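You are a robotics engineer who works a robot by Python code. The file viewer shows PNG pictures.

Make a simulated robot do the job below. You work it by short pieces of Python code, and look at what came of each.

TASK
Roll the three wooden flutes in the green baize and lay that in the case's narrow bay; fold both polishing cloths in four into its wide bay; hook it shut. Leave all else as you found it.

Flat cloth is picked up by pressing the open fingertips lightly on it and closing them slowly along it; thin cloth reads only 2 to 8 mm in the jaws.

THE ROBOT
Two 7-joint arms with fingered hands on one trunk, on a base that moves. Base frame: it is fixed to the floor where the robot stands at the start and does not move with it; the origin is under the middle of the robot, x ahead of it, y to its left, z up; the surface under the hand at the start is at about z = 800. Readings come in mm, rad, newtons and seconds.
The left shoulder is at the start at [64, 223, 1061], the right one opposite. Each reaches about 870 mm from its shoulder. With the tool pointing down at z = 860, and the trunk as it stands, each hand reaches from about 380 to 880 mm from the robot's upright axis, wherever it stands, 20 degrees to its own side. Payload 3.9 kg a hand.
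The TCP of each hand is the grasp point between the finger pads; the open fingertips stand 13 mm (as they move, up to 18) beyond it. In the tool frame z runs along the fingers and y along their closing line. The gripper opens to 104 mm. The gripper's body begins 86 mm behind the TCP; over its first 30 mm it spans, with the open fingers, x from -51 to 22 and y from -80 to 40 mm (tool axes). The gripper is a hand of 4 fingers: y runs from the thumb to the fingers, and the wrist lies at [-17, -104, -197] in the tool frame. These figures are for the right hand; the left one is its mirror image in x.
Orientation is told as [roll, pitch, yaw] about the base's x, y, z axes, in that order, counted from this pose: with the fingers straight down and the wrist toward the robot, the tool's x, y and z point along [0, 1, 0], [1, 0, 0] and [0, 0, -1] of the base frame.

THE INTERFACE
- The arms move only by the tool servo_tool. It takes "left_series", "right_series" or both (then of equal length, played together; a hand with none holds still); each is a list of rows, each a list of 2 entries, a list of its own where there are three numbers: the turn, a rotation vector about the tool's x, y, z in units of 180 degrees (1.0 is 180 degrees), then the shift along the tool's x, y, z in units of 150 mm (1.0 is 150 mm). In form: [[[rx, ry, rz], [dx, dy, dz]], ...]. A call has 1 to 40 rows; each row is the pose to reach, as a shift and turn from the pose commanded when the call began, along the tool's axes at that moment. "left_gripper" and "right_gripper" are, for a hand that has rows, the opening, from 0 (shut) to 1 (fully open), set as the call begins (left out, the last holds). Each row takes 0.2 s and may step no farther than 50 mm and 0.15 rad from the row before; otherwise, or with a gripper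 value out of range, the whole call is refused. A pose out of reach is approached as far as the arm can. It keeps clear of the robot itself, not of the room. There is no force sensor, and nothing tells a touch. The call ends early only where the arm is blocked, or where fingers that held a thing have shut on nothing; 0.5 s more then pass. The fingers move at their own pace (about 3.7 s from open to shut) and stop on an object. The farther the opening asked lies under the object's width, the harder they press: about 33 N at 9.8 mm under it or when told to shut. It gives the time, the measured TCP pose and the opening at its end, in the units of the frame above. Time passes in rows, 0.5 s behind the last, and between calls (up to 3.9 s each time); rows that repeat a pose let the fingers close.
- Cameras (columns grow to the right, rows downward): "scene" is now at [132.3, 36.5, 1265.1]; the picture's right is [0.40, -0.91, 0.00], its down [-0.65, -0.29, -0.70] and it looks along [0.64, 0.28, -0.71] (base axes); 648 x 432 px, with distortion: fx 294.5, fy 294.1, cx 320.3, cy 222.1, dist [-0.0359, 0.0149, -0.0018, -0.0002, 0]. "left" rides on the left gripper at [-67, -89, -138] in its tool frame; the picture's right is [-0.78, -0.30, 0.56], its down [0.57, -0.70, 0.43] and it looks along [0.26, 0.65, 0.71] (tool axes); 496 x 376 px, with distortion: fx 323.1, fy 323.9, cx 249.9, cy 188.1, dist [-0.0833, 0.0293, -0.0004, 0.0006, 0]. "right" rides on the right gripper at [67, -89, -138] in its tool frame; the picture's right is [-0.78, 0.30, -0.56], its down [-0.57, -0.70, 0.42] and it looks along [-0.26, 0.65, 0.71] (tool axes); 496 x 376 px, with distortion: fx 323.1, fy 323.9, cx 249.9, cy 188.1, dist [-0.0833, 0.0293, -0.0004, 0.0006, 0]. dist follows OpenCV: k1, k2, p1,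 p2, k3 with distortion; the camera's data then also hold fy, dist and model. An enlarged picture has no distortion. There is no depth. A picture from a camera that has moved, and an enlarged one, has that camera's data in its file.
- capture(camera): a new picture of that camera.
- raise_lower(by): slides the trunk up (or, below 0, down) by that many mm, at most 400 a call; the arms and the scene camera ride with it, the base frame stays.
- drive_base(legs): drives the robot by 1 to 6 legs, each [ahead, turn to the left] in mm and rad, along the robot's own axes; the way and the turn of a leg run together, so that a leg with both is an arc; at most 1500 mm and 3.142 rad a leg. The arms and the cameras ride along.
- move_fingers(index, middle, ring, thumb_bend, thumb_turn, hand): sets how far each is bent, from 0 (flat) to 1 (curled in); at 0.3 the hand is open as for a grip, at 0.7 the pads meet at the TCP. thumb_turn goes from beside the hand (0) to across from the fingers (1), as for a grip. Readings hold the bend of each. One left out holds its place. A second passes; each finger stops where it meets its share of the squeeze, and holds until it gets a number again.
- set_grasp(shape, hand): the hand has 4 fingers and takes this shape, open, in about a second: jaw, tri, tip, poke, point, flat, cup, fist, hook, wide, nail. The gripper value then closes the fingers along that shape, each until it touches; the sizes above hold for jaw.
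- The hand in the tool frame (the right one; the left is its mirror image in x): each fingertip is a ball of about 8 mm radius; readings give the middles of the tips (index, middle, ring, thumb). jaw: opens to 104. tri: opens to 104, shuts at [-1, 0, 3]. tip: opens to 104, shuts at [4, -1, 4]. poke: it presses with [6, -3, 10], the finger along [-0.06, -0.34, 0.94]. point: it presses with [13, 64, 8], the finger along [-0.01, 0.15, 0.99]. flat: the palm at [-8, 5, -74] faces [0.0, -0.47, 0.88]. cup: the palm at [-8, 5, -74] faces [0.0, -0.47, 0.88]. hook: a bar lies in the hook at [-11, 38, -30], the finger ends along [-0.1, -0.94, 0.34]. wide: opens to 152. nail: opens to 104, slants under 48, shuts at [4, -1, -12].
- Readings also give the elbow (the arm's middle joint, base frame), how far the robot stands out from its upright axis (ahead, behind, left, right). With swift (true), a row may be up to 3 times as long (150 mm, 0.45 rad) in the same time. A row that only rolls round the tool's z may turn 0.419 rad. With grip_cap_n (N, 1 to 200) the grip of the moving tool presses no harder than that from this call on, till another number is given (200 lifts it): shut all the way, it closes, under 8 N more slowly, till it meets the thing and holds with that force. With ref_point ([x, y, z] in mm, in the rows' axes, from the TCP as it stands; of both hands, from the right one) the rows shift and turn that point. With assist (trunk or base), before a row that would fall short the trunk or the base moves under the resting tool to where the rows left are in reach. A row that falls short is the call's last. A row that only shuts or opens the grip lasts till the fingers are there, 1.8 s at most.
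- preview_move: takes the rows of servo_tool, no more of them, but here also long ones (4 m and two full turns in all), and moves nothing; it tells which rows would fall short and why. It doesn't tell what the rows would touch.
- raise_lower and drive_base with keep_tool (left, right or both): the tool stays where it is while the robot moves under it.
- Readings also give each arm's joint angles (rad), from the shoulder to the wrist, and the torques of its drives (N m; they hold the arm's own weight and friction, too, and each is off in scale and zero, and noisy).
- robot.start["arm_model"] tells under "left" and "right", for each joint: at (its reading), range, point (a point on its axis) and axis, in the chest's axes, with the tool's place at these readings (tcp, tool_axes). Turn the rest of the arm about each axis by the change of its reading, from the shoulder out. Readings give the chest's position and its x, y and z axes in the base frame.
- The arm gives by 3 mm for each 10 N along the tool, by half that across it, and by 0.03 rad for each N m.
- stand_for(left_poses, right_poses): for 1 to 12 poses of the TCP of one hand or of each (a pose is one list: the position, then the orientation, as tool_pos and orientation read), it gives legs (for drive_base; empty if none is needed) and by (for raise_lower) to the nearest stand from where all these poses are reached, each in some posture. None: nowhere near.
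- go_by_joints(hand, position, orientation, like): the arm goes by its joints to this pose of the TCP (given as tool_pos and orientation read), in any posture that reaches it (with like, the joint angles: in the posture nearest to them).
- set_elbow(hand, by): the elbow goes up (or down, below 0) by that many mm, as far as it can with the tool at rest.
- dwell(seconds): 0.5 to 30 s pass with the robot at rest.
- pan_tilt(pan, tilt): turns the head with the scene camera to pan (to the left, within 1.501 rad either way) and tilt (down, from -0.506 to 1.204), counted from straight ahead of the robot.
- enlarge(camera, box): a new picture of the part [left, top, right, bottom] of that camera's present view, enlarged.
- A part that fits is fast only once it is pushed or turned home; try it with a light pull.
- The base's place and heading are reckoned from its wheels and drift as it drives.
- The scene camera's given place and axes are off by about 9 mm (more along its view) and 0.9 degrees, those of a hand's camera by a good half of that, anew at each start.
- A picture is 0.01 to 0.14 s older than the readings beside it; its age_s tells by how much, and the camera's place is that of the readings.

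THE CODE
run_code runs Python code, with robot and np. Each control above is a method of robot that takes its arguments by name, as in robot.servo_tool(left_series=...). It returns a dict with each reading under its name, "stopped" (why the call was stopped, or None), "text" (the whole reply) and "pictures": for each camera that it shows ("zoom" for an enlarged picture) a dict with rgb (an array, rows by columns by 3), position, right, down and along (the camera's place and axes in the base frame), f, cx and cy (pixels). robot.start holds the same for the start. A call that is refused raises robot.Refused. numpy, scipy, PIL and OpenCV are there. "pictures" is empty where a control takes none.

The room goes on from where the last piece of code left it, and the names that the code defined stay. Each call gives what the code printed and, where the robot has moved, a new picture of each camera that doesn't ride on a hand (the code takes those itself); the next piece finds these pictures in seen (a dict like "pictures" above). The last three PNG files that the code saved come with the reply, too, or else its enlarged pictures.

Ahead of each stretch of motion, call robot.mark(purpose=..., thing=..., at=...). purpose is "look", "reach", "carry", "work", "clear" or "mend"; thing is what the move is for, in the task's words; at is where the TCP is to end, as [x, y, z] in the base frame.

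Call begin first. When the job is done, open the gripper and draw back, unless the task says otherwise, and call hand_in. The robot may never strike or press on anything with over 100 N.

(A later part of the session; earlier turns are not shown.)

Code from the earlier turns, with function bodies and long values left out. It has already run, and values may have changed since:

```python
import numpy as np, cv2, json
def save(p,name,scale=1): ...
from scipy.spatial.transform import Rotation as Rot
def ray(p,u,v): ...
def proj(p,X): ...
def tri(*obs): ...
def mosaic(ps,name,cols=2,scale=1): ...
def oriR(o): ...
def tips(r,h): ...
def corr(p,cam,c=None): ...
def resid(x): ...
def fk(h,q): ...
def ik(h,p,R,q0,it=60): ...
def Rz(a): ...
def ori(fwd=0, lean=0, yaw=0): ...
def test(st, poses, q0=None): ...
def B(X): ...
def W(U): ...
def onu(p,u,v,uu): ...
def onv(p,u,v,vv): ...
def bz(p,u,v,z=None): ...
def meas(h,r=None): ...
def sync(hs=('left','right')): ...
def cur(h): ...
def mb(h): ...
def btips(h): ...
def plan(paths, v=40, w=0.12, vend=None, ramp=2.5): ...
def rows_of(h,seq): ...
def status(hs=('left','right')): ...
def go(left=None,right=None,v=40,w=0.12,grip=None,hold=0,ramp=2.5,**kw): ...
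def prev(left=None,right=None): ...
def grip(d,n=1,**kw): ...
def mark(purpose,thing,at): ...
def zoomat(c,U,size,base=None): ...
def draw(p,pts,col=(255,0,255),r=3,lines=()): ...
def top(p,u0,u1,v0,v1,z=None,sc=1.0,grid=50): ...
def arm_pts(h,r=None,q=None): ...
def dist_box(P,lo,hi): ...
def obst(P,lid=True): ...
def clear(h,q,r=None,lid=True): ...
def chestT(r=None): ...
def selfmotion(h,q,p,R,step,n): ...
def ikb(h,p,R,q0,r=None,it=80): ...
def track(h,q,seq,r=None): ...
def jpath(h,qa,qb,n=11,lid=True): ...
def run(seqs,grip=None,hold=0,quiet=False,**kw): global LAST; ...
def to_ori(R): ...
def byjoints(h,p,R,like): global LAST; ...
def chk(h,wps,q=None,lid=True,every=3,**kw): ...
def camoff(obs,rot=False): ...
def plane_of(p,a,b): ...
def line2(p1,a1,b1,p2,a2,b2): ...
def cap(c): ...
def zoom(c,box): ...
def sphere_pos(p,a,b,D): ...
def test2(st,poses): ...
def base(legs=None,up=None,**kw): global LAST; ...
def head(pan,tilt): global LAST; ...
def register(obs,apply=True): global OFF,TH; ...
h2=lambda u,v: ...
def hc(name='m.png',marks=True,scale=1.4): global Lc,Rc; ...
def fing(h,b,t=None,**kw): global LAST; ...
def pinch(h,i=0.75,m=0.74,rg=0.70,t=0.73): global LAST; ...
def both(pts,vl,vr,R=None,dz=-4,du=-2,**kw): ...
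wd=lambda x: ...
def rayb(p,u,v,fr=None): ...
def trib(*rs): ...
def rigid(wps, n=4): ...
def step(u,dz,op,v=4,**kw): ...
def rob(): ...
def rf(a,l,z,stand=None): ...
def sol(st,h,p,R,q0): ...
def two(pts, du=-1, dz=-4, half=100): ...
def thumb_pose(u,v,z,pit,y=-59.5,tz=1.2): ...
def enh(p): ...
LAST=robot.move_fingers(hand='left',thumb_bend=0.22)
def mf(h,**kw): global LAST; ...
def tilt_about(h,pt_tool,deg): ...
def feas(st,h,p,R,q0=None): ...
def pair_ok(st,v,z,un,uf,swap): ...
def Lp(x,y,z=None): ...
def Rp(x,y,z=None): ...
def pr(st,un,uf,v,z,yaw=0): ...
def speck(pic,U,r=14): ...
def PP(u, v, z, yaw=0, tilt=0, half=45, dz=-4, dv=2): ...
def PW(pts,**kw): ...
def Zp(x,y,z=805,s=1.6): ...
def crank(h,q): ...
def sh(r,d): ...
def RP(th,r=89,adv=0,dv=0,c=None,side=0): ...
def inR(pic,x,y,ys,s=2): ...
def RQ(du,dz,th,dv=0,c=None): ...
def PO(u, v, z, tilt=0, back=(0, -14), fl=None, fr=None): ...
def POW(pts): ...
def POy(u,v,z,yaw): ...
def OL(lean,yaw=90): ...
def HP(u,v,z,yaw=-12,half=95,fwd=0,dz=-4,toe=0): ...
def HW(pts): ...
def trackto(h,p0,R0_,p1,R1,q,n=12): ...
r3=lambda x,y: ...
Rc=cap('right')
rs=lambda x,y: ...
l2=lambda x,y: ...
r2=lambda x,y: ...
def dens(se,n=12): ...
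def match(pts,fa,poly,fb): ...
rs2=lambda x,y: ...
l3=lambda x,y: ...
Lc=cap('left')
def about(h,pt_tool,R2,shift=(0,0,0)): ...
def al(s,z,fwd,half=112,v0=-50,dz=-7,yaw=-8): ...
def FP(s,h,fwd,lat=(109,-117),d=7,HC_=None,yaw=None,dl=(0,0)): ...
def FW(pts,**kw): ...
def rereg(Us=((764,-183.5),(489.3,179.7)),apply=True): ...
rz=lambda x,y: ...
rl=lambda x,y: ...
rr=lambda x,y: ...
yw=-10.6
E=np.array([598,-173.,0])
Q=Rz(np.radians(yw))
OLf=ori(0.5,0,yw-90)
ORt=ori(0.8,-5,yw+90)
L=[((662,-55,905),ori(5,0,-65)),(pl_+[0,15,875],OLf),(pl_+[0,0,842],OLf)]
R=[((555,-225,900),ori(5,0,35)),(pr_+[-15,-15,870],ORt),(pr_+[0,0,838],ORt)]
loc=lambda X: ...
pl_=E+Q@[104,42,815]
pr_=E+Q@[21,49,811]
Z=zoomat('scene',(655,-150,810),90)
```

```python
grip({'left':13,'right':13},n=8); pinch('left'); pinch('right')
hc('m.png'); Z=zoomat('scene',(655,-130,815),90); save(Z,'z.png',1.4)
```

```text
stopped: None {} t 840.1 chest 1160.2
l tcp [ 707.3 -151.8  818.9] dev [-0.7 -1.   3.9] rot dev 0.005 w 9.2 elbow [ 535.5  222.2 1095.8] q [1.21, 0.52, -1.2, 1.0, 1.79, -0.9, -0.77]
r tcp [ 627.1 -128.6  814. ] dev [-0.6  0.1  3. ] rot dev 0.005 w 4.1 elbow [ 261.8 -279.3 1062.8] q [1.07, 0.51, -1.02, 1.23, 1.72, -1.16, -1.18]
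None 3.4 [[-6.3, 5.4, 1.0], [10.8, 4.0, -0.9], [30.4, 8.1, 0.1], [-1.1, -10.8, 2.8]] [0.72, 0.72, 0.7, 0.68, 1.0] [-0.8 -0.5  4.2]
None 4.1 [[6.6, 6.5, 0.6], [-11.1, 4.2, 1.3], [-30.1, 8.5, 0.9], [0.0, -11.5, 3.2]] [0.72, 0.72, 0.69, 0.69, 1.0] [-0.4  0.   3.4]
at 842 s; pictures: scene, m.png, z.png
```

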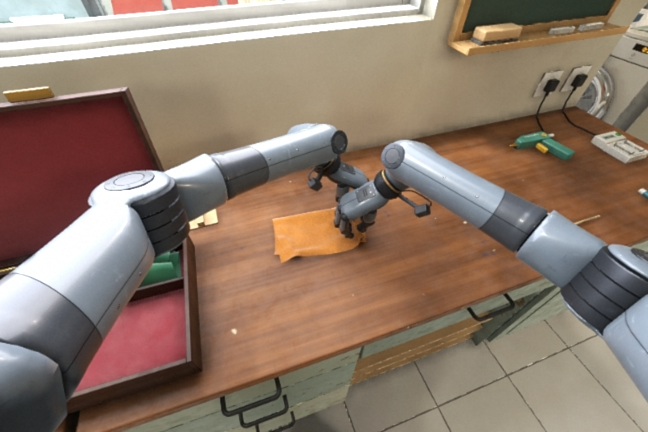

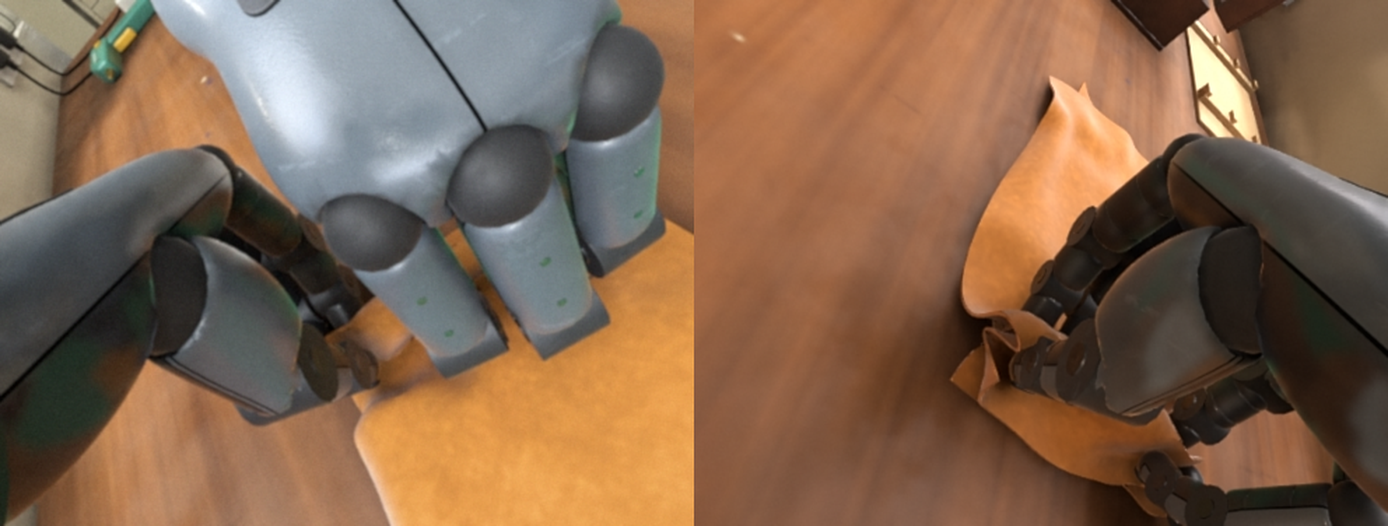

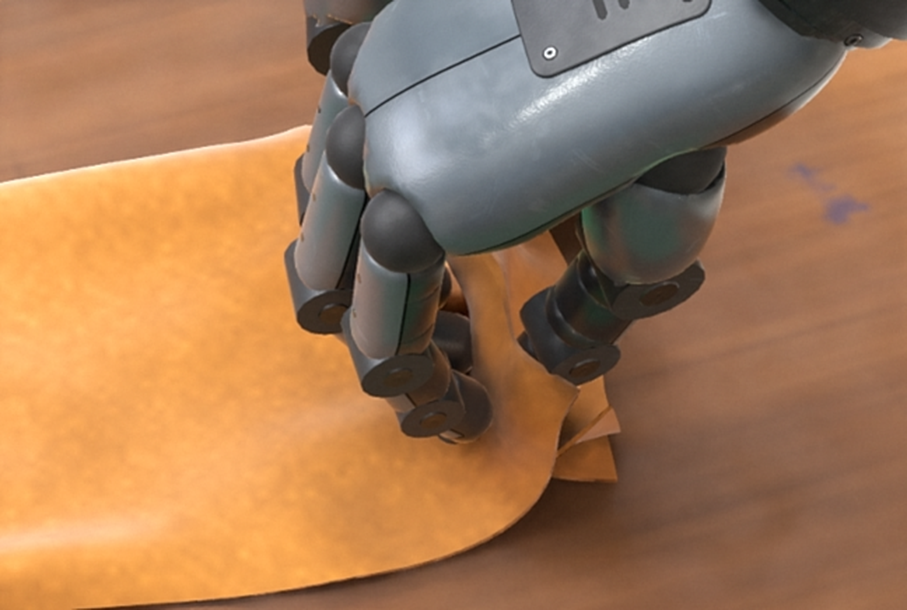

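```python
def P2(u,v,z,yaw=0,tilt=0,dv=0,dz=-14,sp=83,lean=-5):
    # (u,v,z): left TCP. tilt>0: fingertips toward +v
    Qy=Rz(np.radians(yaw)); T=Rot.from_euler('x',np.radians(tilt)).as_matrix(); c=np.array([u,v,z],float)
    return (c,Qy@T@ori(0.5,0,-90)),(c+Qy@[-sp,dv,dz],Qy@T@ori(0.8,lean,90))
def W2(pts):
    x=[P2(*p) for p in pts]; return [a for a,b in x],[b for a,b in x]
L,R=W2([(708,-150,840,yw,0,7,-6),(705,-140,885,yw,0,4,-10)])
mark('carry','orange polishing cloth',L[-1][0])
go(left=L,right=R,v=16,hold=1)
hc('m.png'); Z=zoomat('scene',(655,-110,845),110); save(Z,'z.png',1.5)
```

```text
stopped: None {} t 844.2 chest 1160.0
l tcp [ 705.6 -139.8  885.1] dev [0.6 0.2 0.1] rot dev 0.005 w 2.9 elbow [ 548.   253.8 1124.1] q [1.26, 0.66, -1.16, 1.2, 1.77, -0.97, -0.64]
r tcp [ 623.9 -120.8  875.2] dev [-0.2  0.   0.2] rot dev 0.004 w 3.8 elbow [ 258.  -293.8 1083. ] q [1.12, 0.58, -0.98, 1.37, 1.73, -1.22, -1.05]
at 844 s; pictures: scene, m.png, z.png
```

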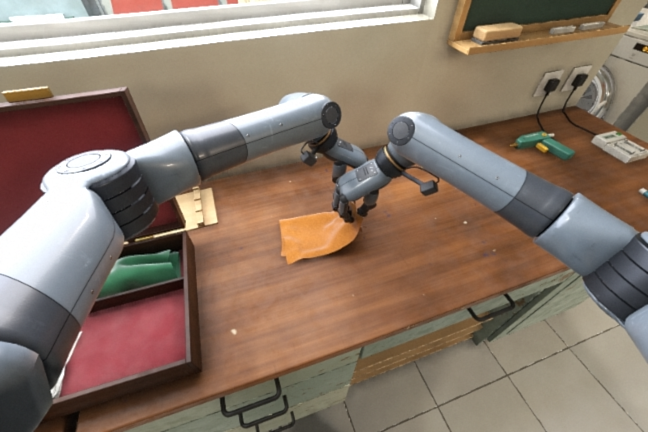

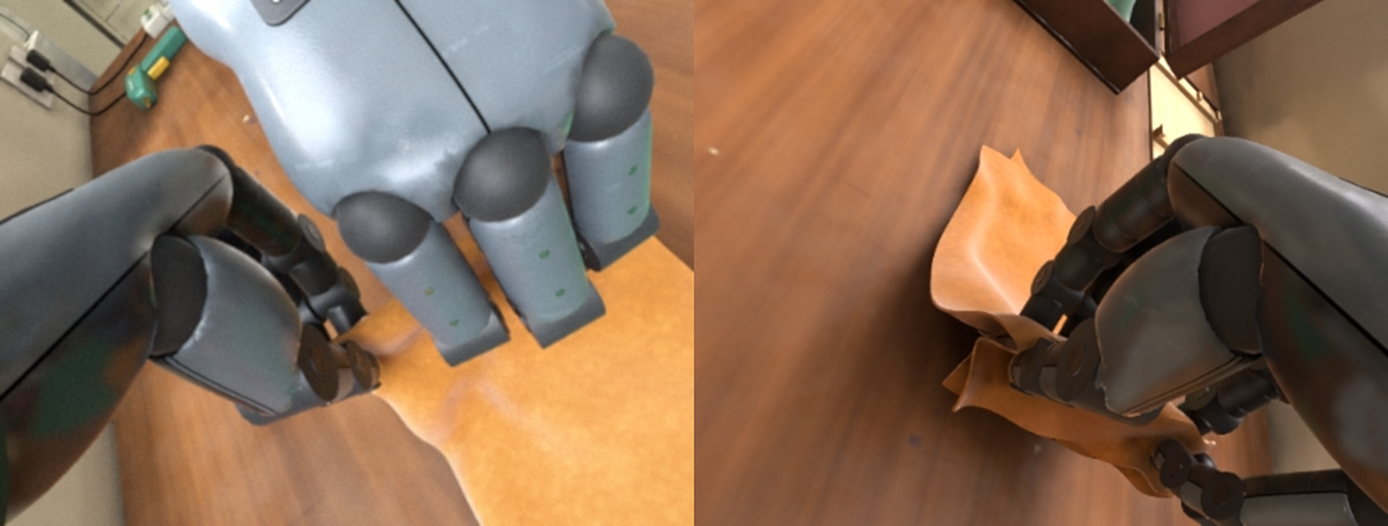

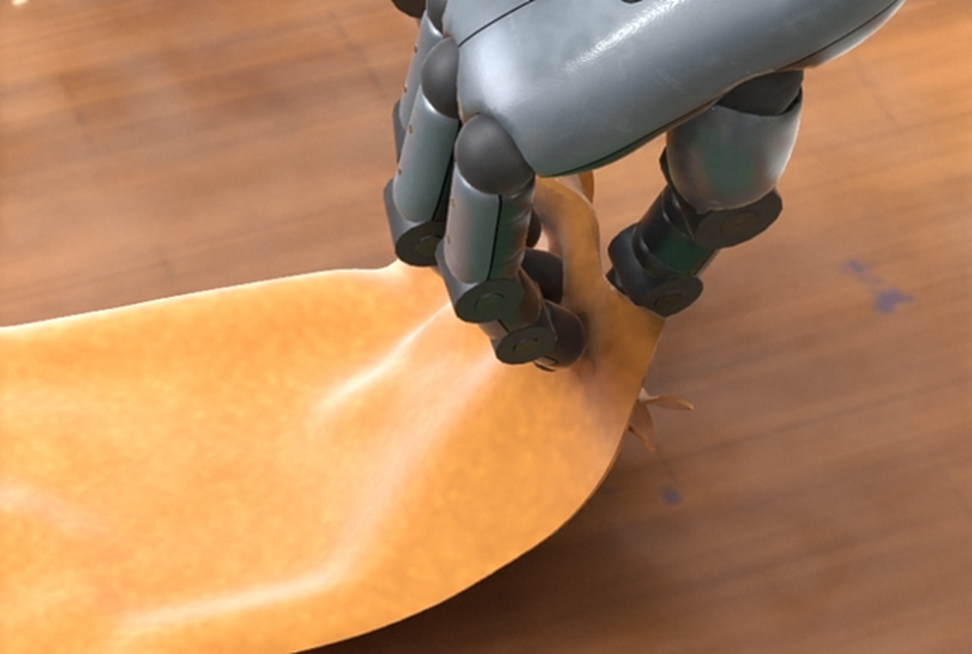

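```python
c0,hd0=rob(); print(c0,hd0)
HD=0.25; dh=HD-hd0
def pre(u,v): return (c0+Rz(-dh)[:2,:2]@(np.array([u,v])-c0))
pp=pre(585,185); print(pp,np.degrees(dh))
Pl=[(690,-105,960,yw-3,0,1,-13),(620,-100,1040,-25,0,0,-14),(pp[0],pp[1],1090,-np.degrees(dh),0,0,-14)]
L,R=W2(Pl)
ql=chk('left',L,every=3,v=22); qr=chk('right',R,every=3,v=22)
# bay path at heading HD
cp=B(LAST['chest position'])
bay=[(585,185,1090),(585,200,1045),(583,300,1010),(581,370,972),(580,415,935),(579,425,905),(578,395,895),(577,360,875),(577,335,850),(577,325,828)]
for zc in (1160,):
  q={'left':ql.copy(),'right':qr.copy()}
  for b in bay:
    l,r=P2(*b); o=[]
    for h,(p,Rr) in (('left',l),('right',r)):
        ok,qq,mg=feas((cp[0],cp[1],HD,zc),h,p,Rr,q[h]); q[h]=qq; o.append((bool(ok),np.round(qq,2).tolist(),round(mg,2)))
    print(b,o)
```

```text
[ 83.7 138.6] -0.4751016529011157
[ 489.7 -159.2] 41.54526442919388
0 [ 704.8 -135.6  892.3] [1.26, 0.68, -1.15, 1.23, 1.78, -0.98, -0.63] mg 1.03 el [ 549.3  259.1 1127.3] {'case': 227, 'bench': 202, 'wall': 170, 'lid': 159}
3 [ 695.1 -108.6  944. ] [1.28, 0.82, -1.11, 1.4, 1.82, -1.05, -0.6] mg 0.96 el [ 554.1  294.  1150.3] {'case': 251, 'bench': 254, 'wall': 176, 'lid': 152}
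6 [ 665.9 -101.7  999.3] [1.33, 0.89, -1.06, 1.51, 1.89, -1.14, -0.58] mg 0.87 el [ 554.7  307.9 1172.8] {'case': 274, 'bench': 309, 'wall': 196, 'lid': 161}
9 [ 618.2 -100.  1041.1] [1.37, 0.93, -1.01, 1.63, 1.96, -1.21, -0.58] mg 0.79 el [ 554.   314.9 1188.7] {'case': 290, 'bench': 347, 'wall': 232, 'lid': 177}
12 [ 564.1 -115.  1070.3] [1.43, 0.9, -0.98, 1.71, 2.0, -1.26, -0.56] mg 0.75 el [ 554.1  301.7 1199.8] {'case': 301, 'bench': 358, 'wall': 275, 'lid': 191}
15 [ 510.9 -145.3 1087.1] [1.49, 0.8, -0.98, 1.71, 2.02, -1.27, -0.54] mg 0.73 el [ 552.8  268.5 1207.4] {'case': 308, 'bench': 365, 'wall': 319, 'lid': 194}
17 [ 489.7 -159.2 1090. ] [1.51, 0.74, -0.99, 1.71, 2.02, -1.27, -0.53] mg 0.73 el [ 551.   252.4 1209.4] {'case': 310, 'bench': 367, 'wall': 338, 'lid': 196}
0 [ 624.  -116.5  882.2] [1.13, 0.58, -0.97, 1.38, 1.73, -1.22, -1.04] mg 0.78 el [ 258.6 -294.6 1085.6] {'case': 425, 'bench': 193, 'wall': 301, 'lid': 413}
3 [613.9 -89.6 933.5] [1.17, 0.63, -0.95, 1.54, 1.72, -1.22, -0.85] mg 0.78 el [ 255.7 -304.1 1103.2] {'case': 423, 'bench': 244, 'wall': 314, 'lid': 395}
6 [586.2 -72.2 986.8] [1.19, 0.74, -0.92, 1.76, 1.7, -1.21, -0.6] mg 0.76 el [ 238.9 -323.7 1122.5] {'case': 437, 'bench': 297, 'wall': 348, 'lid': 397}
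9 [ 540.4  -65.  1029.1] [1.19, 0.89, -0.87, 2.02, 1.66, -1.19, -0.31] mg 0.49 el [ 206.4 -348.4 1140.6] {'case': 455, 'bench': 338, 'wall': 403, 'lid': 421}
12 [ 486.4  -76.8 1058.9] [1.14, 1.08, -0.77, 2.26, 1.66, -1.17, -0.08] mg 0.25 el [ 156.9 -372.1 1159. ] {'case': 480, 'bench': 369, 'wall': 466, 'lid': 469}
15 [ 434.9 -100.1 1074.7] [1.05, 1.31, -0.63, 2.44, 1.74, -1.14, 0.03] mg 0.07 el [  92.4 -386.2 1179.7] {'case': 506, 'bench': 385, 'wall': 525, 'lid': 524}
16 [ 427.6 -104.1 1076. ] [1.04, 1.35, -0.6, 2.47, 1.75, -1.13, 0.04] mg 0.05 el [  81.4 -387.  1183.6] {'case': 510, 'bench': 387, 'wall': 534, 'lid': 532}
(585, 185, 1090) [(True, [1.41, 0.68, -0.86, 1.71, 1.91, -1.37, -0.49], np.float64(0.64)), (True, [0.97, 1.29, -0.53, 2.46, 1.71, -1.19, 0.05], np.float64(0.05))]
(585, 200, 1045) [(True, [1.31, 0.71, -0.88, 1.76, 1.86, -1.33, -0.54], np.float64(0.68)), (True, [0.89, 1.2, -0.63, 2.48, 1.52, -1.17, 0.08], np.float64(0.04))]
(583, 300, 1010) [(True, [1.16, 0.9, -0.82, 1.79, 1.92, -1.37, -0.74], np.float64(0.64)), (True, [1.13, 0.9, -1.0, 2.29, 1.24, -1.12, 0.25], np.float64(0.22))]
(581, 370, 972) [(True, [1.04, 1.0, -0.79, 1.75, 1.95, -1.4, -0.92], np.float64(0.61)), (True, [1.21, 0.68, -1.17, 2.09, 1.1, -1.05, 0.32], np.float64(0.42))]
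(580, 415, 935) [(True, [0.96, 1.03, -0.78, 1.69, 1.94, -1.41, -1.05], np.float64(0.6)), (True, [1.22, 0.52, -1.25, 1.92, 1.02, -1.0, 0.33], np.float64(0.59))]
(579, 425, 905) [(True, [0.91, 1.01, -0.79, 1.66, 1.91, -1.39, -1.11], np.float64(0.62)), (True, [1.17, 0.47, -1.28, 1.86, 0.96, -0.97, 0.32], np.float64(0.65))]
(578, 395, 895) [(True, [0.91, 0.97, -0.81, 1.71, 1.86, -1.35, -1.05], np.float64(0.66)), (True, [1.09, 0.54, -1.26, 1.95, 0.92, -0.98, 0.3], np.float64(0.56))]
(577, 360, 875) [(True, [0.9, 0.91, -0.85, 1.74, 1.8, -1.29, -0.99], np.float64(0.72)), (True, [0.98, 0.63, -1.24, 2.04, 0.87, -0.98, 0.26], np.float64(0.48))]
(577, 335, 850) [(True, [0.88, 0.85, -0.89, 1.73, 1.73, -1.24, -0.97], np.float64(0.76)), (True, [0.87, 0.67, -1.23, 2.07, 0.82, -0.96, 0.2], np.float64(0.44))]
(577, 325, 828) [(True, [0.86, 0.81, -0.92, 1.71, 1.69, -1.22, -0.98], np.float64(0.79)), (True, [0.79, 0.67, -1.21, 2.06, 0.77, -0.95, 0.15], np.float64(0.46))]
at 844 s; pictures: none, as the robot has not moved
```

```python
HD=0.18; dh=HD-hd0
pp=pre(590,195); print(pp,np.degrees(dh))
Pl=[(692,-105,960,yw-2,0,1,-13),(630,-92,1040,-22,0,0,-14),(pp[0],pp[1],1090,-np.degrees(dh),0,0,-14)]
L,R=W2(Pl)
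ql=chk('left',L,every=8,v=22); qr=chk('right',R,every=8,v=22)
mark('carry','orange polishing cloth',L[-1][0])
go(left=L,right=R,v=20,hold=2)
hc('m.png'); Z=zoomat('scene',(490,-110,980),240); save(Z,'z.png',1.5)
```

```text
[ 519.6 -125.1] 37.53455986327812
0 [ 704.8 -135.6  892.6] [1.26, 0.68, -1.15, 1.23, 1.78, -0.98, -0.63] mg 1.03 el [ 549.3  259.2 1127.5] {'case': 228, 'bench': 203, 'wall': 170, 'lid': 159}
8 [ 636.5  -92.1 1034.9] [1.36, 0.96, -1.02, 1.63, 1.93, -1.18, -0.55] mg 0.82 el [ 553.3  322.8 1187.5] {'case': 288, 'bench': 345, 'wall': 220, 'lid': 172}
15 [ 519.6 -125.1 1090. ] [1.47, 0.87, -0.97, 1.77, 2.03, -1.27, -0.53] mg 0.73 el [ 553.6  289.7 1208.4] {'case': 309, 'bench': 366, 'wall': 313, 'lid': 193}
0 [ 624.  -116.9  882.3] [1.13, 0.58, -0.97, 1.38, 1.73, -1.22, -1.04] mg 0.78 el [ 258.6 -294.6 1085.6] {'case': 426, 'bench': 193, 'wall': 301, 'lid': 414}
8 [ 564.1  -61.9 1016.2] [1.21, 0.8, -0.89, 1.88, 1.7, -1.21, -0.47] mg 0.63 el [ 228.3 -333.8 1134.3] {'case': 446, 'bench': 324, 'wall': 373, 'lid': 402}
15 [ 453.8  -74.6 1076. ] [1.13, 1.18, -0.7, 2.38, 1.68, -1.17, 0.04] mg 0.13 el [ 131.3 -379.8 1172.2] {'case': 489, 'bench': 387, 'wall': 503, 'lid': 492}
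stopped: None {} t 848.5 chest 1159.3
l tcp [ 519.2 -125.9 1089.9] dev [-0.4 -0.7 -0.1] rot dev 0.004 w 2.9 elbow [ 552.9  290.3 1214. ] q [1.49, 0.87, -0.99, 1.77, 2.05, -1.26, -0.53]
r tcp [ 453.8  -75.2 1076. ] dev [ 0.  -0.6  0. ] rot dev 0.004 w 3.8 elbow [ 128.8 -380.2 1178.1] q [1.15, 1.2, -0.72, 2.38, 1.71, -1.15, 0.03]
at 849 s; pictures: scene, m.png, z.png
```

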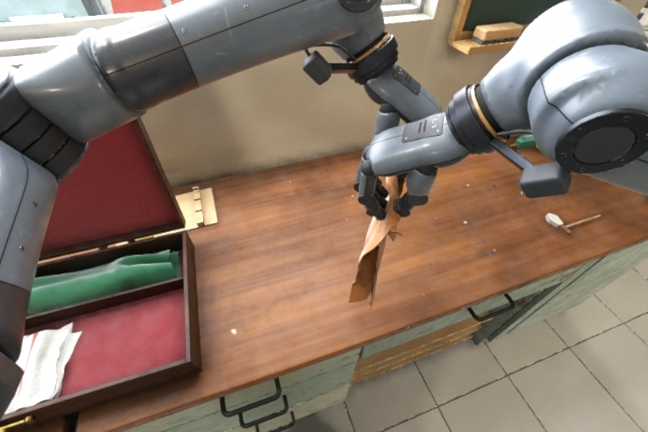

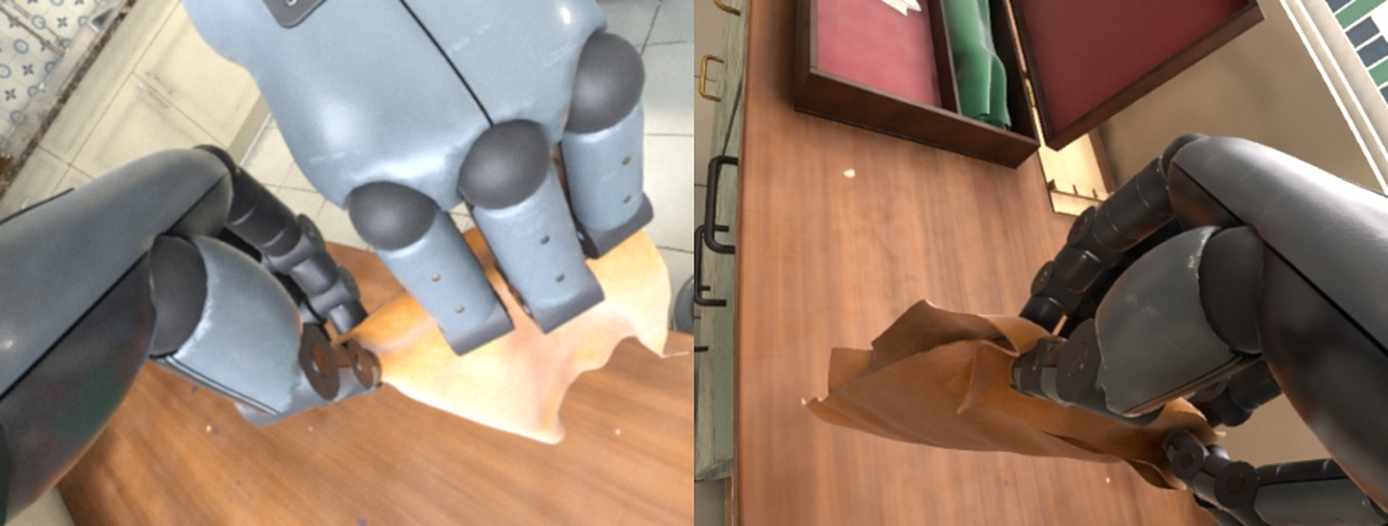

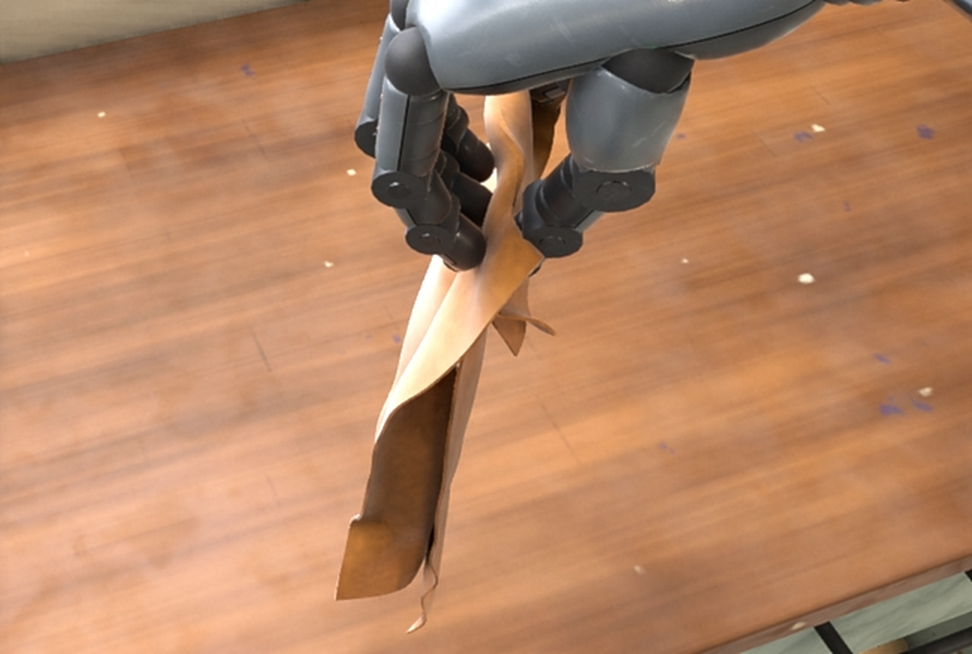

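```python
rz=lambda x,y: rayb(Z,x/1.5,y/1.5); rl=lambda x,y: rayb(Lc,x/1.4,y/1.4); rr=lambda x,y: rayb(Rc,(x-694.4)/1.4,y/1.4)
pL=mb('left')[0]; Qy=Rz(-dh)
for nm,rs_ in (('top corner',(rz(336,600),rr(832,348))),('bottom corner',(rz(406,632),rr(803,402))),('top corner L',(rz(336,600),rl(663,356))),('bot corner L',(rz(406,632),rl(688,353))),('flap top',(rz(556,335),rr(955,412)))):
    X,e=trib(*rs_); print(nm,(Qy.T@(X-pL)).round(0),e)
o,d=rl(558,444)
for z in (850,865,880): print('fold end',(Qy.T@(o+d*(z-o[2])/d[2]-pL)).round(0))
mark('carry','orange polishing cloth',(590,195,1090))
base(legs=[[0,dh+0.01]])
head(0.35,0.8) if False else None
S=cap('scene'); save(S,'s.png',2)
```

```text
top corner [-131.   23. -195.] [2.8, 2.8]
bottom corner [-124.   -9. -219.] [3.2, 3.2]
top corner L [-119.   18. -205.] [9.0, 9.0]
bot corner L [-127.    3. -215.] [10.0, 10.0]
flap top [-96. -31. -36.] [2.5, 2.5]
fold end [ -25.   18. -240.]
fold end [ -26.   21. -225.]
fold end [ -28.   24. -210.]
None
robot [ 82.6 140.2] heading 0.165 chest 1159.4 [590.0, 240.0, 420.0, 510.0]
at 853 s; pictures: scene, s.png
```

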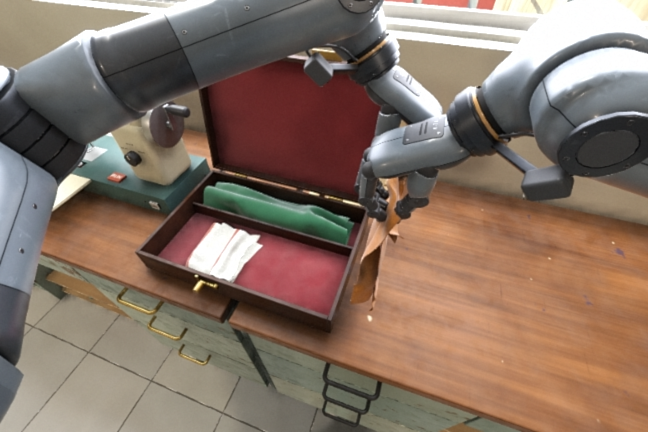

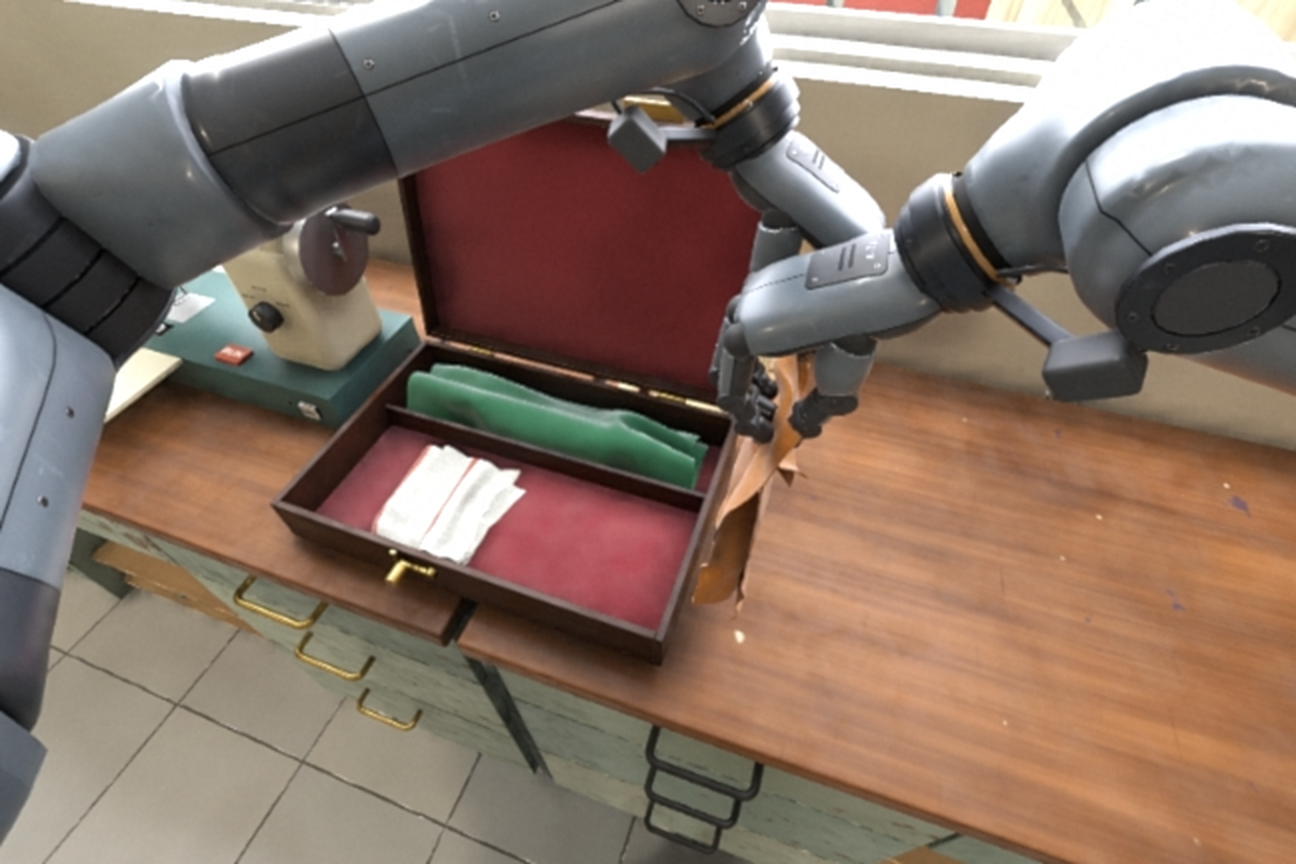

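```python
z1=zoomat('scene',(764,-183.5,797),45); z2=zoomat('scene',(489.3,179.7,797),45); z3=zoomat('scene',(437,244.5,854),45); z4=zoomat('scene',(437,678,854),45); mosaic([z1,z2,z3,z4],'z.png',scale=0.8)
```

```text
at 853 s; pictures: z.png
```

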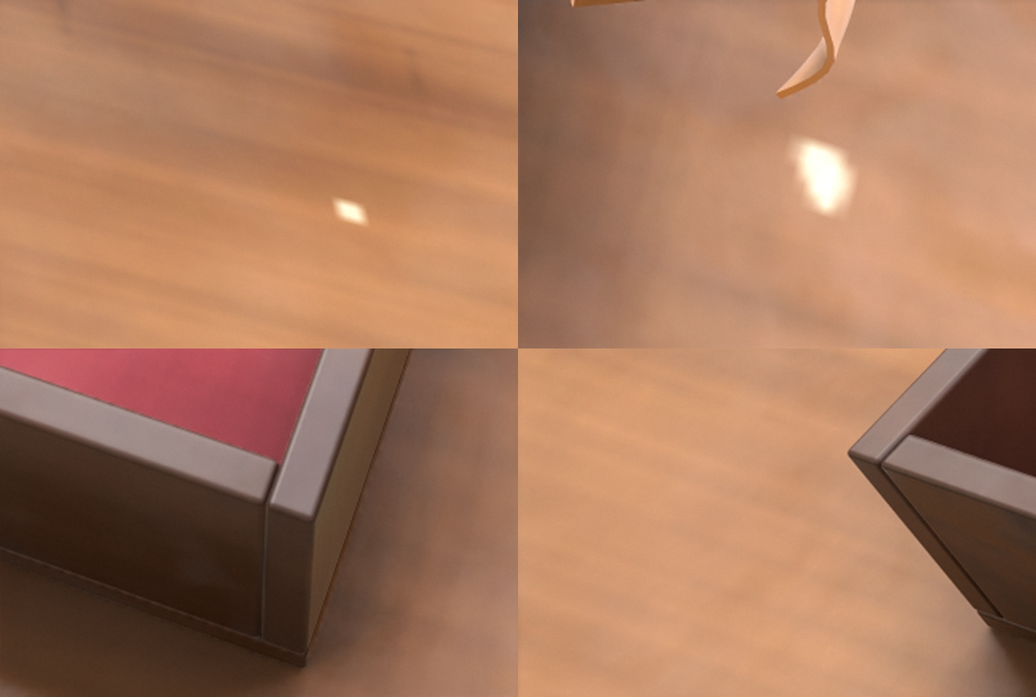

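```python
register([(z1,350/0.8,211/0.8,(764,-183.5)),(z2,(824-518.4)/0.8,176/0.8,(489.3,179.7)),(z3,313/0.8,(520-348.8)/0.8,(437,244.5,854)),(z4,(849-518.4)/0.8,(453-348.8)/0.8,(437,678,854))]); sync(); print(rob()); status()
L,R=W2([(588,200,1052,0,0,0,-24)])
ql=chk('left',L,every=8,v=15); qr=chk('right',R,every=8,v=15)
mark('carry','orange polishing cloth',L[-1][0])
go(left=L,right=R,v=14,hold=3)
hc('m.png'); Z=zoomat('scene',(520,220,930),200); save(Z,'z.png',1.5)
```

```text
dTH -0.0274 OFF [-9.2  1.4  0. ] scale 1.0067 res [[2.0, -0.3], [-0.2, -1.6], [-0.9, -2.5], [-0.9, 4.4]]
(array([ 81.3, 135.9]), np.float64(0.192281585556419))
l tcp [ 587.8  196.5 1089.6] dev [0. 0. 0.] rot dev 0.000 w 3.1 elbow [ 356.2  544.  1212.7] q [1.49, 0.87, -0.99, 1.77, 2.05, -1.26, -0.53]
r tcp [ 505.   196.1 1075.4] dev [0. 0. 0.] rot dev 0.000 w 3.6 elbow [ 441.  -244.  1177.9] q [1.15, 1.2, -0.72, 2.38, 1.7, -1.15, 0.03]
0 [ 587.8  196.9 1085.2] [1.48, 0.87, -0.99, 1.77, 2.04, -1.25, -0.54] mg 0.74 el [ 355.8  544.  1211.7] {'case': 322, 'bench': 370, 'wall': 308, 'lid': 156}
4 [ 588.  200. 1052.] [1.43, 0.88, -1.02, 1.79, 2.01, -1.21, -0.58] mg 0.72 el [ 354.   548.4 1196.8] {'case': 305, 'bench': 356, 'wall': 306, 'lid': 143}
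0 [ 505.   196.6 1069.8] [1.14, 1.19, -0.74, 2.39, 1.68, -1.14, 0.04] mg 0.12 el [ 440.9 -245.2 1175.1] {'case': 343, 'bench': 333, 'wall': 403, 'lid': 263}
4 [ 505.  200. 1028.] [1.08, 1.18, -0.82, 2.42, 1.54, -1.08, 0.07] mg 0.09 el [ 438.6 -247.5 1158. ] {'case': 302, 'bench': 316, 'wall': 405, 'lid': 256}
stopped: None {} t 854.4 chest 1159.3
l tcp [ 587.8  200.3 1051.3] dev [-0.2  0.3 -0.7] rot dev 0.004 w 3.2 elbow [ 354.7  549.1 1195. ] q [1.42, 0.87, -1.02, 1.8, 2.0, -1.22, -0.57]
r tcp [ 505.3  200.9 1027.9] dev [ 0.3  0.9 -0.1] rot dev 0.003 w 3.6 elbow [ 439.3 -246.3 1157. ] q [1.08, 1.18, -0.82, 2.42, 1.54, -1.09, 0.07]
at 855 s; pictures: scene, m.png, z.png
```

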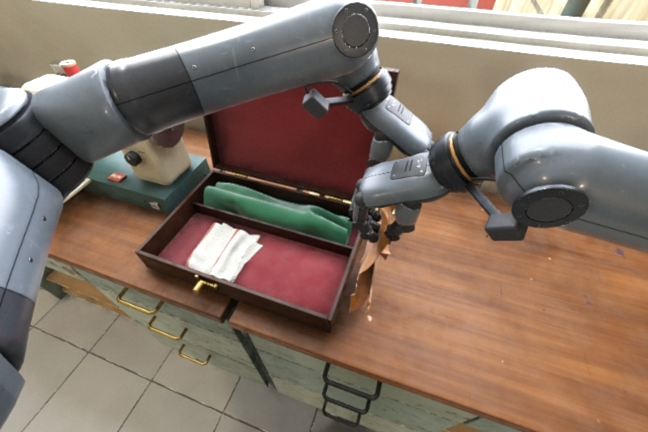

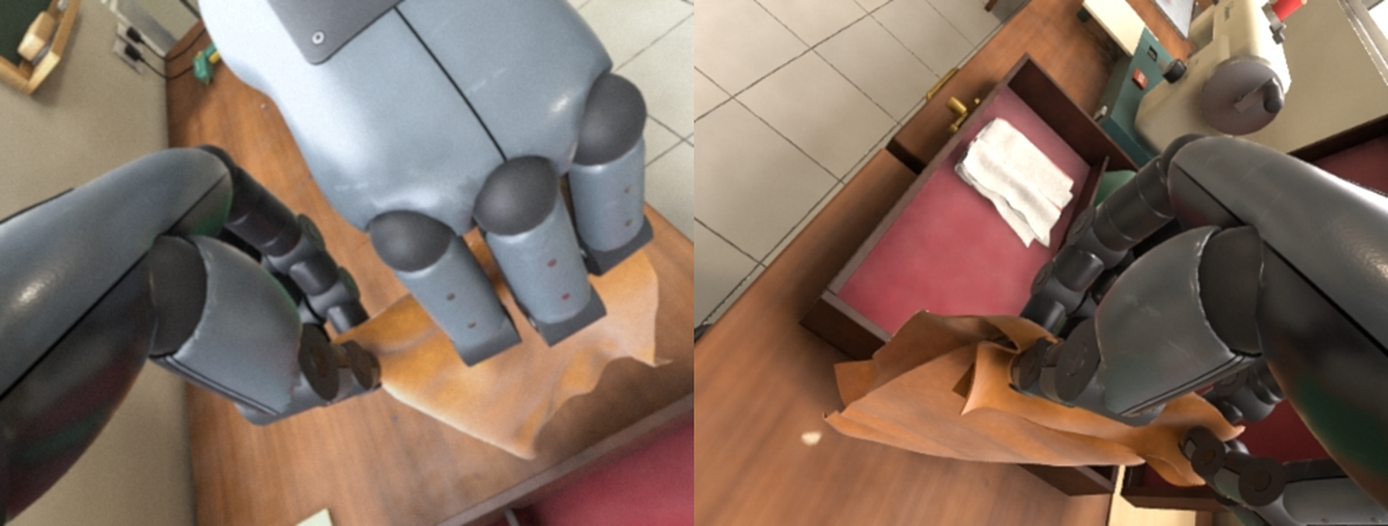

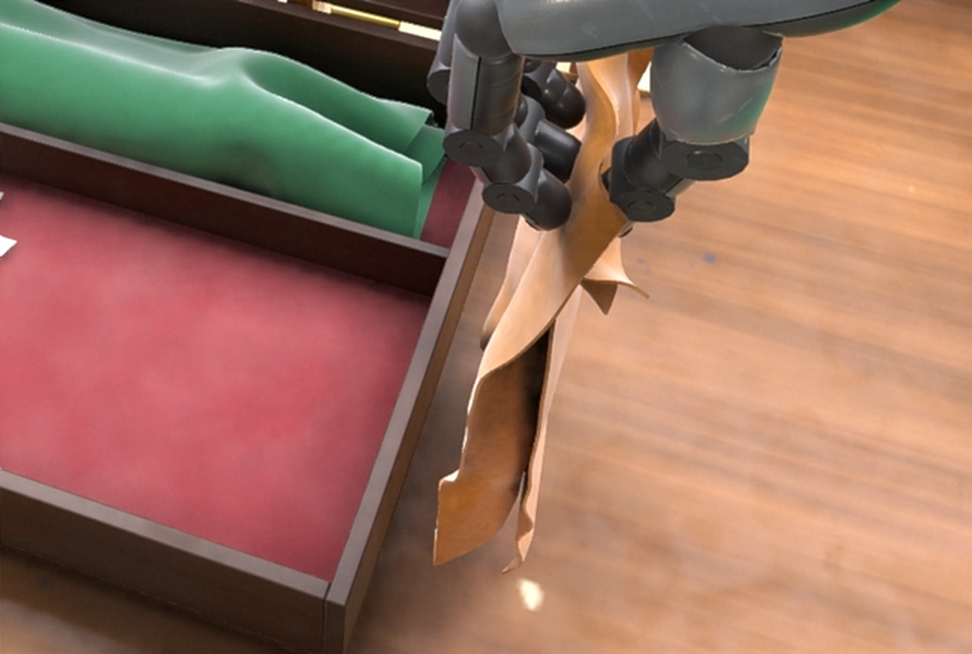

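```python
pL=mb('left')[0]
for nm,rs_ in (('top corner',(rz(433,566),rr(843,405))),('top corner b',(rz(433,566),rr(834,364))),('top kink',(rz(439,480),rr(834,364))),('bottom corner',(rz(502,573),rr(823,417))),('bot corner L',(rz(502,573),rl(670,362))),('top corner L',(rz(433,566),rl(654,366))),('fold end',(rz(482,347),rl(533,459))),('bulge',(rz(480,378),rr(920,310)))):
    X,e=trib(*rs_); print(nm,X.round(0),(X-pL).round(0),e)
# case walls as the hand cameras see them
print('R cam: FR top',Rp(822,296,856),'FL top',Rp(1026,52,856),'white',Rp(955,170,808),Rp(1030,247,808))
print('scene rim',Zp(344,604,854,1.5),Zp(327,585,854,1.5),Zp(447,254,835.5,1.5))
```

```text
top corner [499. 218. 767.] [ -89.   18. -284.] [3.4, 3.4]
top corner b [465. 215. 843.] [-123.   15. -208.] [1.8, 1.8]
top kink [466. 209. 894.] [-122.    9. -158.] [13.8, 13.8]
bottom corner [481. 190. 820.] [-106.  -11. -232.] [2.3, 2.3]
bot corner L [473. 202. 831.] [-115.    1. -220.] [11.2, 11.2]
top corner L [476. 213. 827.] [-112.   13. -225.] [5.1, 5.1]
fold end [583. 224. 822.] [  -5.   23. -229.] [1.7, 1.7]
bulge [468. 211. 976.] [-120.   11.  -75.] [1.6, 1.6]
R cam: FR top [430.6 243.1 856. ] FL top [432.4 664.5 856. ] white [455.  464.6 808. ] [570.9 449.3 808. ]
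scene rim [436.2 243.  854. ] [440.9 251.1 854. ] [615.9 251.8 835.5]
at 855 s; pictures: none, as the robot has not moved
```

```python
Pl=[(586,240,1040,0,0,0,-24),(585,300,1014,0,0,-3,-24),(584,352,980,0,0,-6,-23),(583,392,948,0,0,-8,-22)]
L,R=W2(Pl)
ql=chk('left',L,every=3,v=16); qr=chk('right',R,every=3,v=16)
mark('work','orange polishing cloth',L[-1][0])
go(left=L,right=R,v=15,hold=2)
hc('m.png'); Z=zoomat('scene',(520,330,850),190); save(Z,'z.png',1.5)
```

```text
0 [ 587.6  205.9 1050.5] [1.41, 0.88, -1.01, 1.8, 2.01, -1.22, -0.58] mg 0.72 el [ 351.8  552.  1193.7] {'case': 303, 'bench': 353, 'wall': 306, 'lid': 142}
3 [ 585.8  246.8 1037.6] [1.35, 0.97, -0.99, 1.82, 2.04, -1.24, -0.66] mg 0.69 el [ 332.   573.8 1187.5] {'case': 291, 'bench': 348, 'wall': 308, 'lid': 141}
6 [ 585.2  289.1 1019.5] [1.29, 1.05, -0.98, 1.83, 2.06, -1.26, -0.76] mg 0.69 el [ 311.9  591.9 1180.7] {'case': 273, 'bench': 330, 'wall': 309, 'lid': 138}
9 [584.5 328.8 996.4] [1.22, 1.11, -0.97, 1.81, 2.08, -1.26, -0.87] mg 0.70 el [ 293.8  605.5 1173.3] {'case': 249, 'bench': 306, 'wall': 310, 'lid': 135}
12 [583.7 366.  969.5] [1.15, 1.16, -0.98, 1.78, 2.09, -1.27, -0.97] mg 0.73 el [ 278.7  615.2 1165.3] {'case': 222, 'bench': 279, 'wall': 312, 'lid': 132}
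15 [583. 392. 948.] [1.11, 1.18, -0.98, 1.75, 2.09, -1.27, -1.05] mg 0.74 el [ 269.8  620.1 1159. ] {'case': 201, 'bench': 258, 'wall': 313, 'lid': 129}
0 [ 504.6  206.1 1026.5] [1.08, 1.16, -0.83, 2.41, 1.52, -1.09, 0.08] mg 0.10 el [ 442.2 -241.9 1155. ] {'case': 299, 'bench': 313, 'wall': 406, 'lid': 254}
3 [ 502.8  248.4 1012.9] [1.14, 1.01, -0.94, 2.34, 1.38, -1.1, 0.16] mg 0.17 el [ 466.4 -203.3 1141.5] {'case': 274, 'bench': 300, 'wall': 408, 'lid': 240}
6 [502.1 291.6 992.9] [1.18, 0.85, -1.04, 2.24, 1.26, -1.09, 0.22] mg 0.27 el [ 483.2 -162.4 1128. ] {'case': 248, 'bench': 286, 'wall': 408, 'lid': 230}
9 [501.3 331.8 967.4] [1.2, 0.71, -1.13, 2.13, 1.16, -1.06, 0.25] mg 0.38 el [ 491.7 -124.3 1113.9] {'case': 221, 'bench': 272, 'wall': 409, 'lid': 226}
12 [500.4 369.6 938.4] [1.2, 0.58, -1.2, 2.01, 1.08, -1.03, 0.27] mg 0.50 el [ 493.9  -88.2 1099.7] {'case': 192, 'bench': 249, 'wall': 410, 'lid': 222}
14 [500. 384. 926.] [1.2, 0.53, -1.23, 1.95, 1.05, -1.01, 0.27] mg 0.56 el [ 493.3  -74.2 1093.9] {'case': 180, 'bench': 237, 'wall': 411, 'lid': 220}
stopped: None {} t 858.5 chest 1158.8
l tcp [582.7 392.3 947.1] dev [-0.3  0.3 -0.9] rot dev 0.006 w 3.4 elbow [ 269.4  620.8 1159.9] q [1.11, 1.19, -0.99, 1.76, 2.09, -1.26, -1.05]
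r tcp [500.3 384.1 926. ] dev [0.3 0.1 0. ] rot dev 0.002 w 3.6 elbow [ 493.3  -73.5 1093.9] q [1.21, 0.53, -1.23, 1.96, 1.06, -1.01, 0.27]
at 859 s; pictures: scene, m.png, z.png
```

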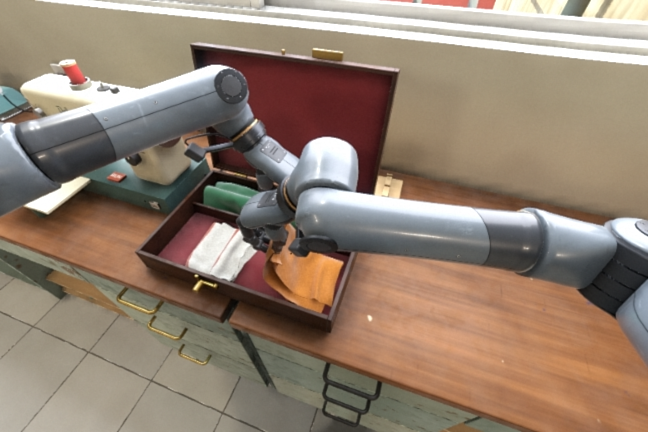

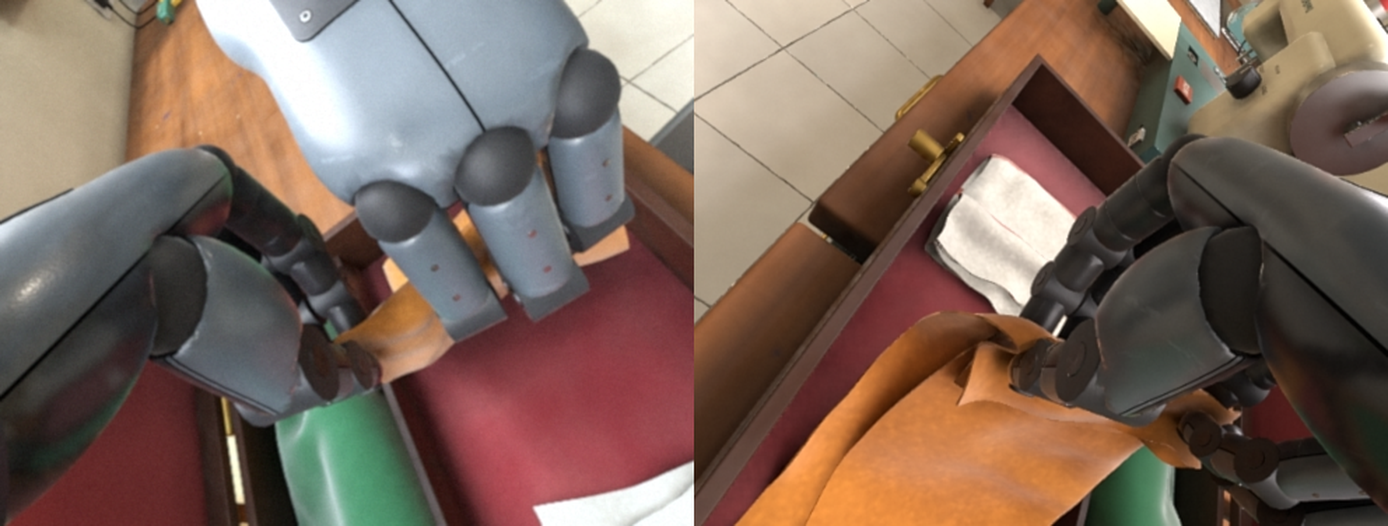

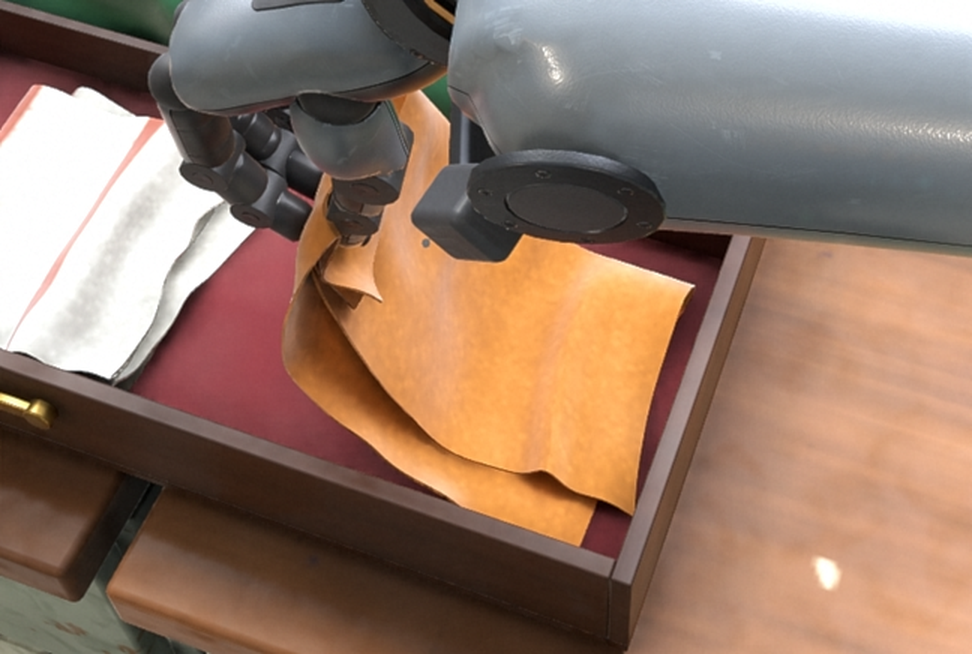

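```python
zp=lambda x,y,z: Zp(x,y,z,1.5)
print('fold end corner',zp(696,285,815),zp(696,285,808),'bottom-layer corner',zp(633,515,808),'end mid',zp(650,410,807),'top-layer end',zp(597,503,805),zp(582,546,805))
print('near edge inner',zp(540,472,808),zp(440,448,810),'outer',zp(460,503,805),zp(400,470,808),'far edge',zp(600,257,812))
print('L cam',Lp(384,262,815),Lp(630,250,808),Lp(580,266,808))
```

```text
fold end corner [588.  261.5 815. ] [592.6 262.5 808. ] bottom-layer corner [481.4 255.3 808. ] end mid [528.  263.1 807. ] top-layer end [482.8 270.7 805. ] [464.1 270.4 805. ]
near edge inner [486.4 296.  808. ] [481.9 337.3 810. ] outer [464.8 321.9 805. ] [468.6 349.2 808. ] far edge [590.  306.2 812. ]
L cam [587.2 261.7 815. ] [451.8 359.3 808. ] [479.  350.3 808. ]
at 859 s; pictures: none, as the robot has not moved
```

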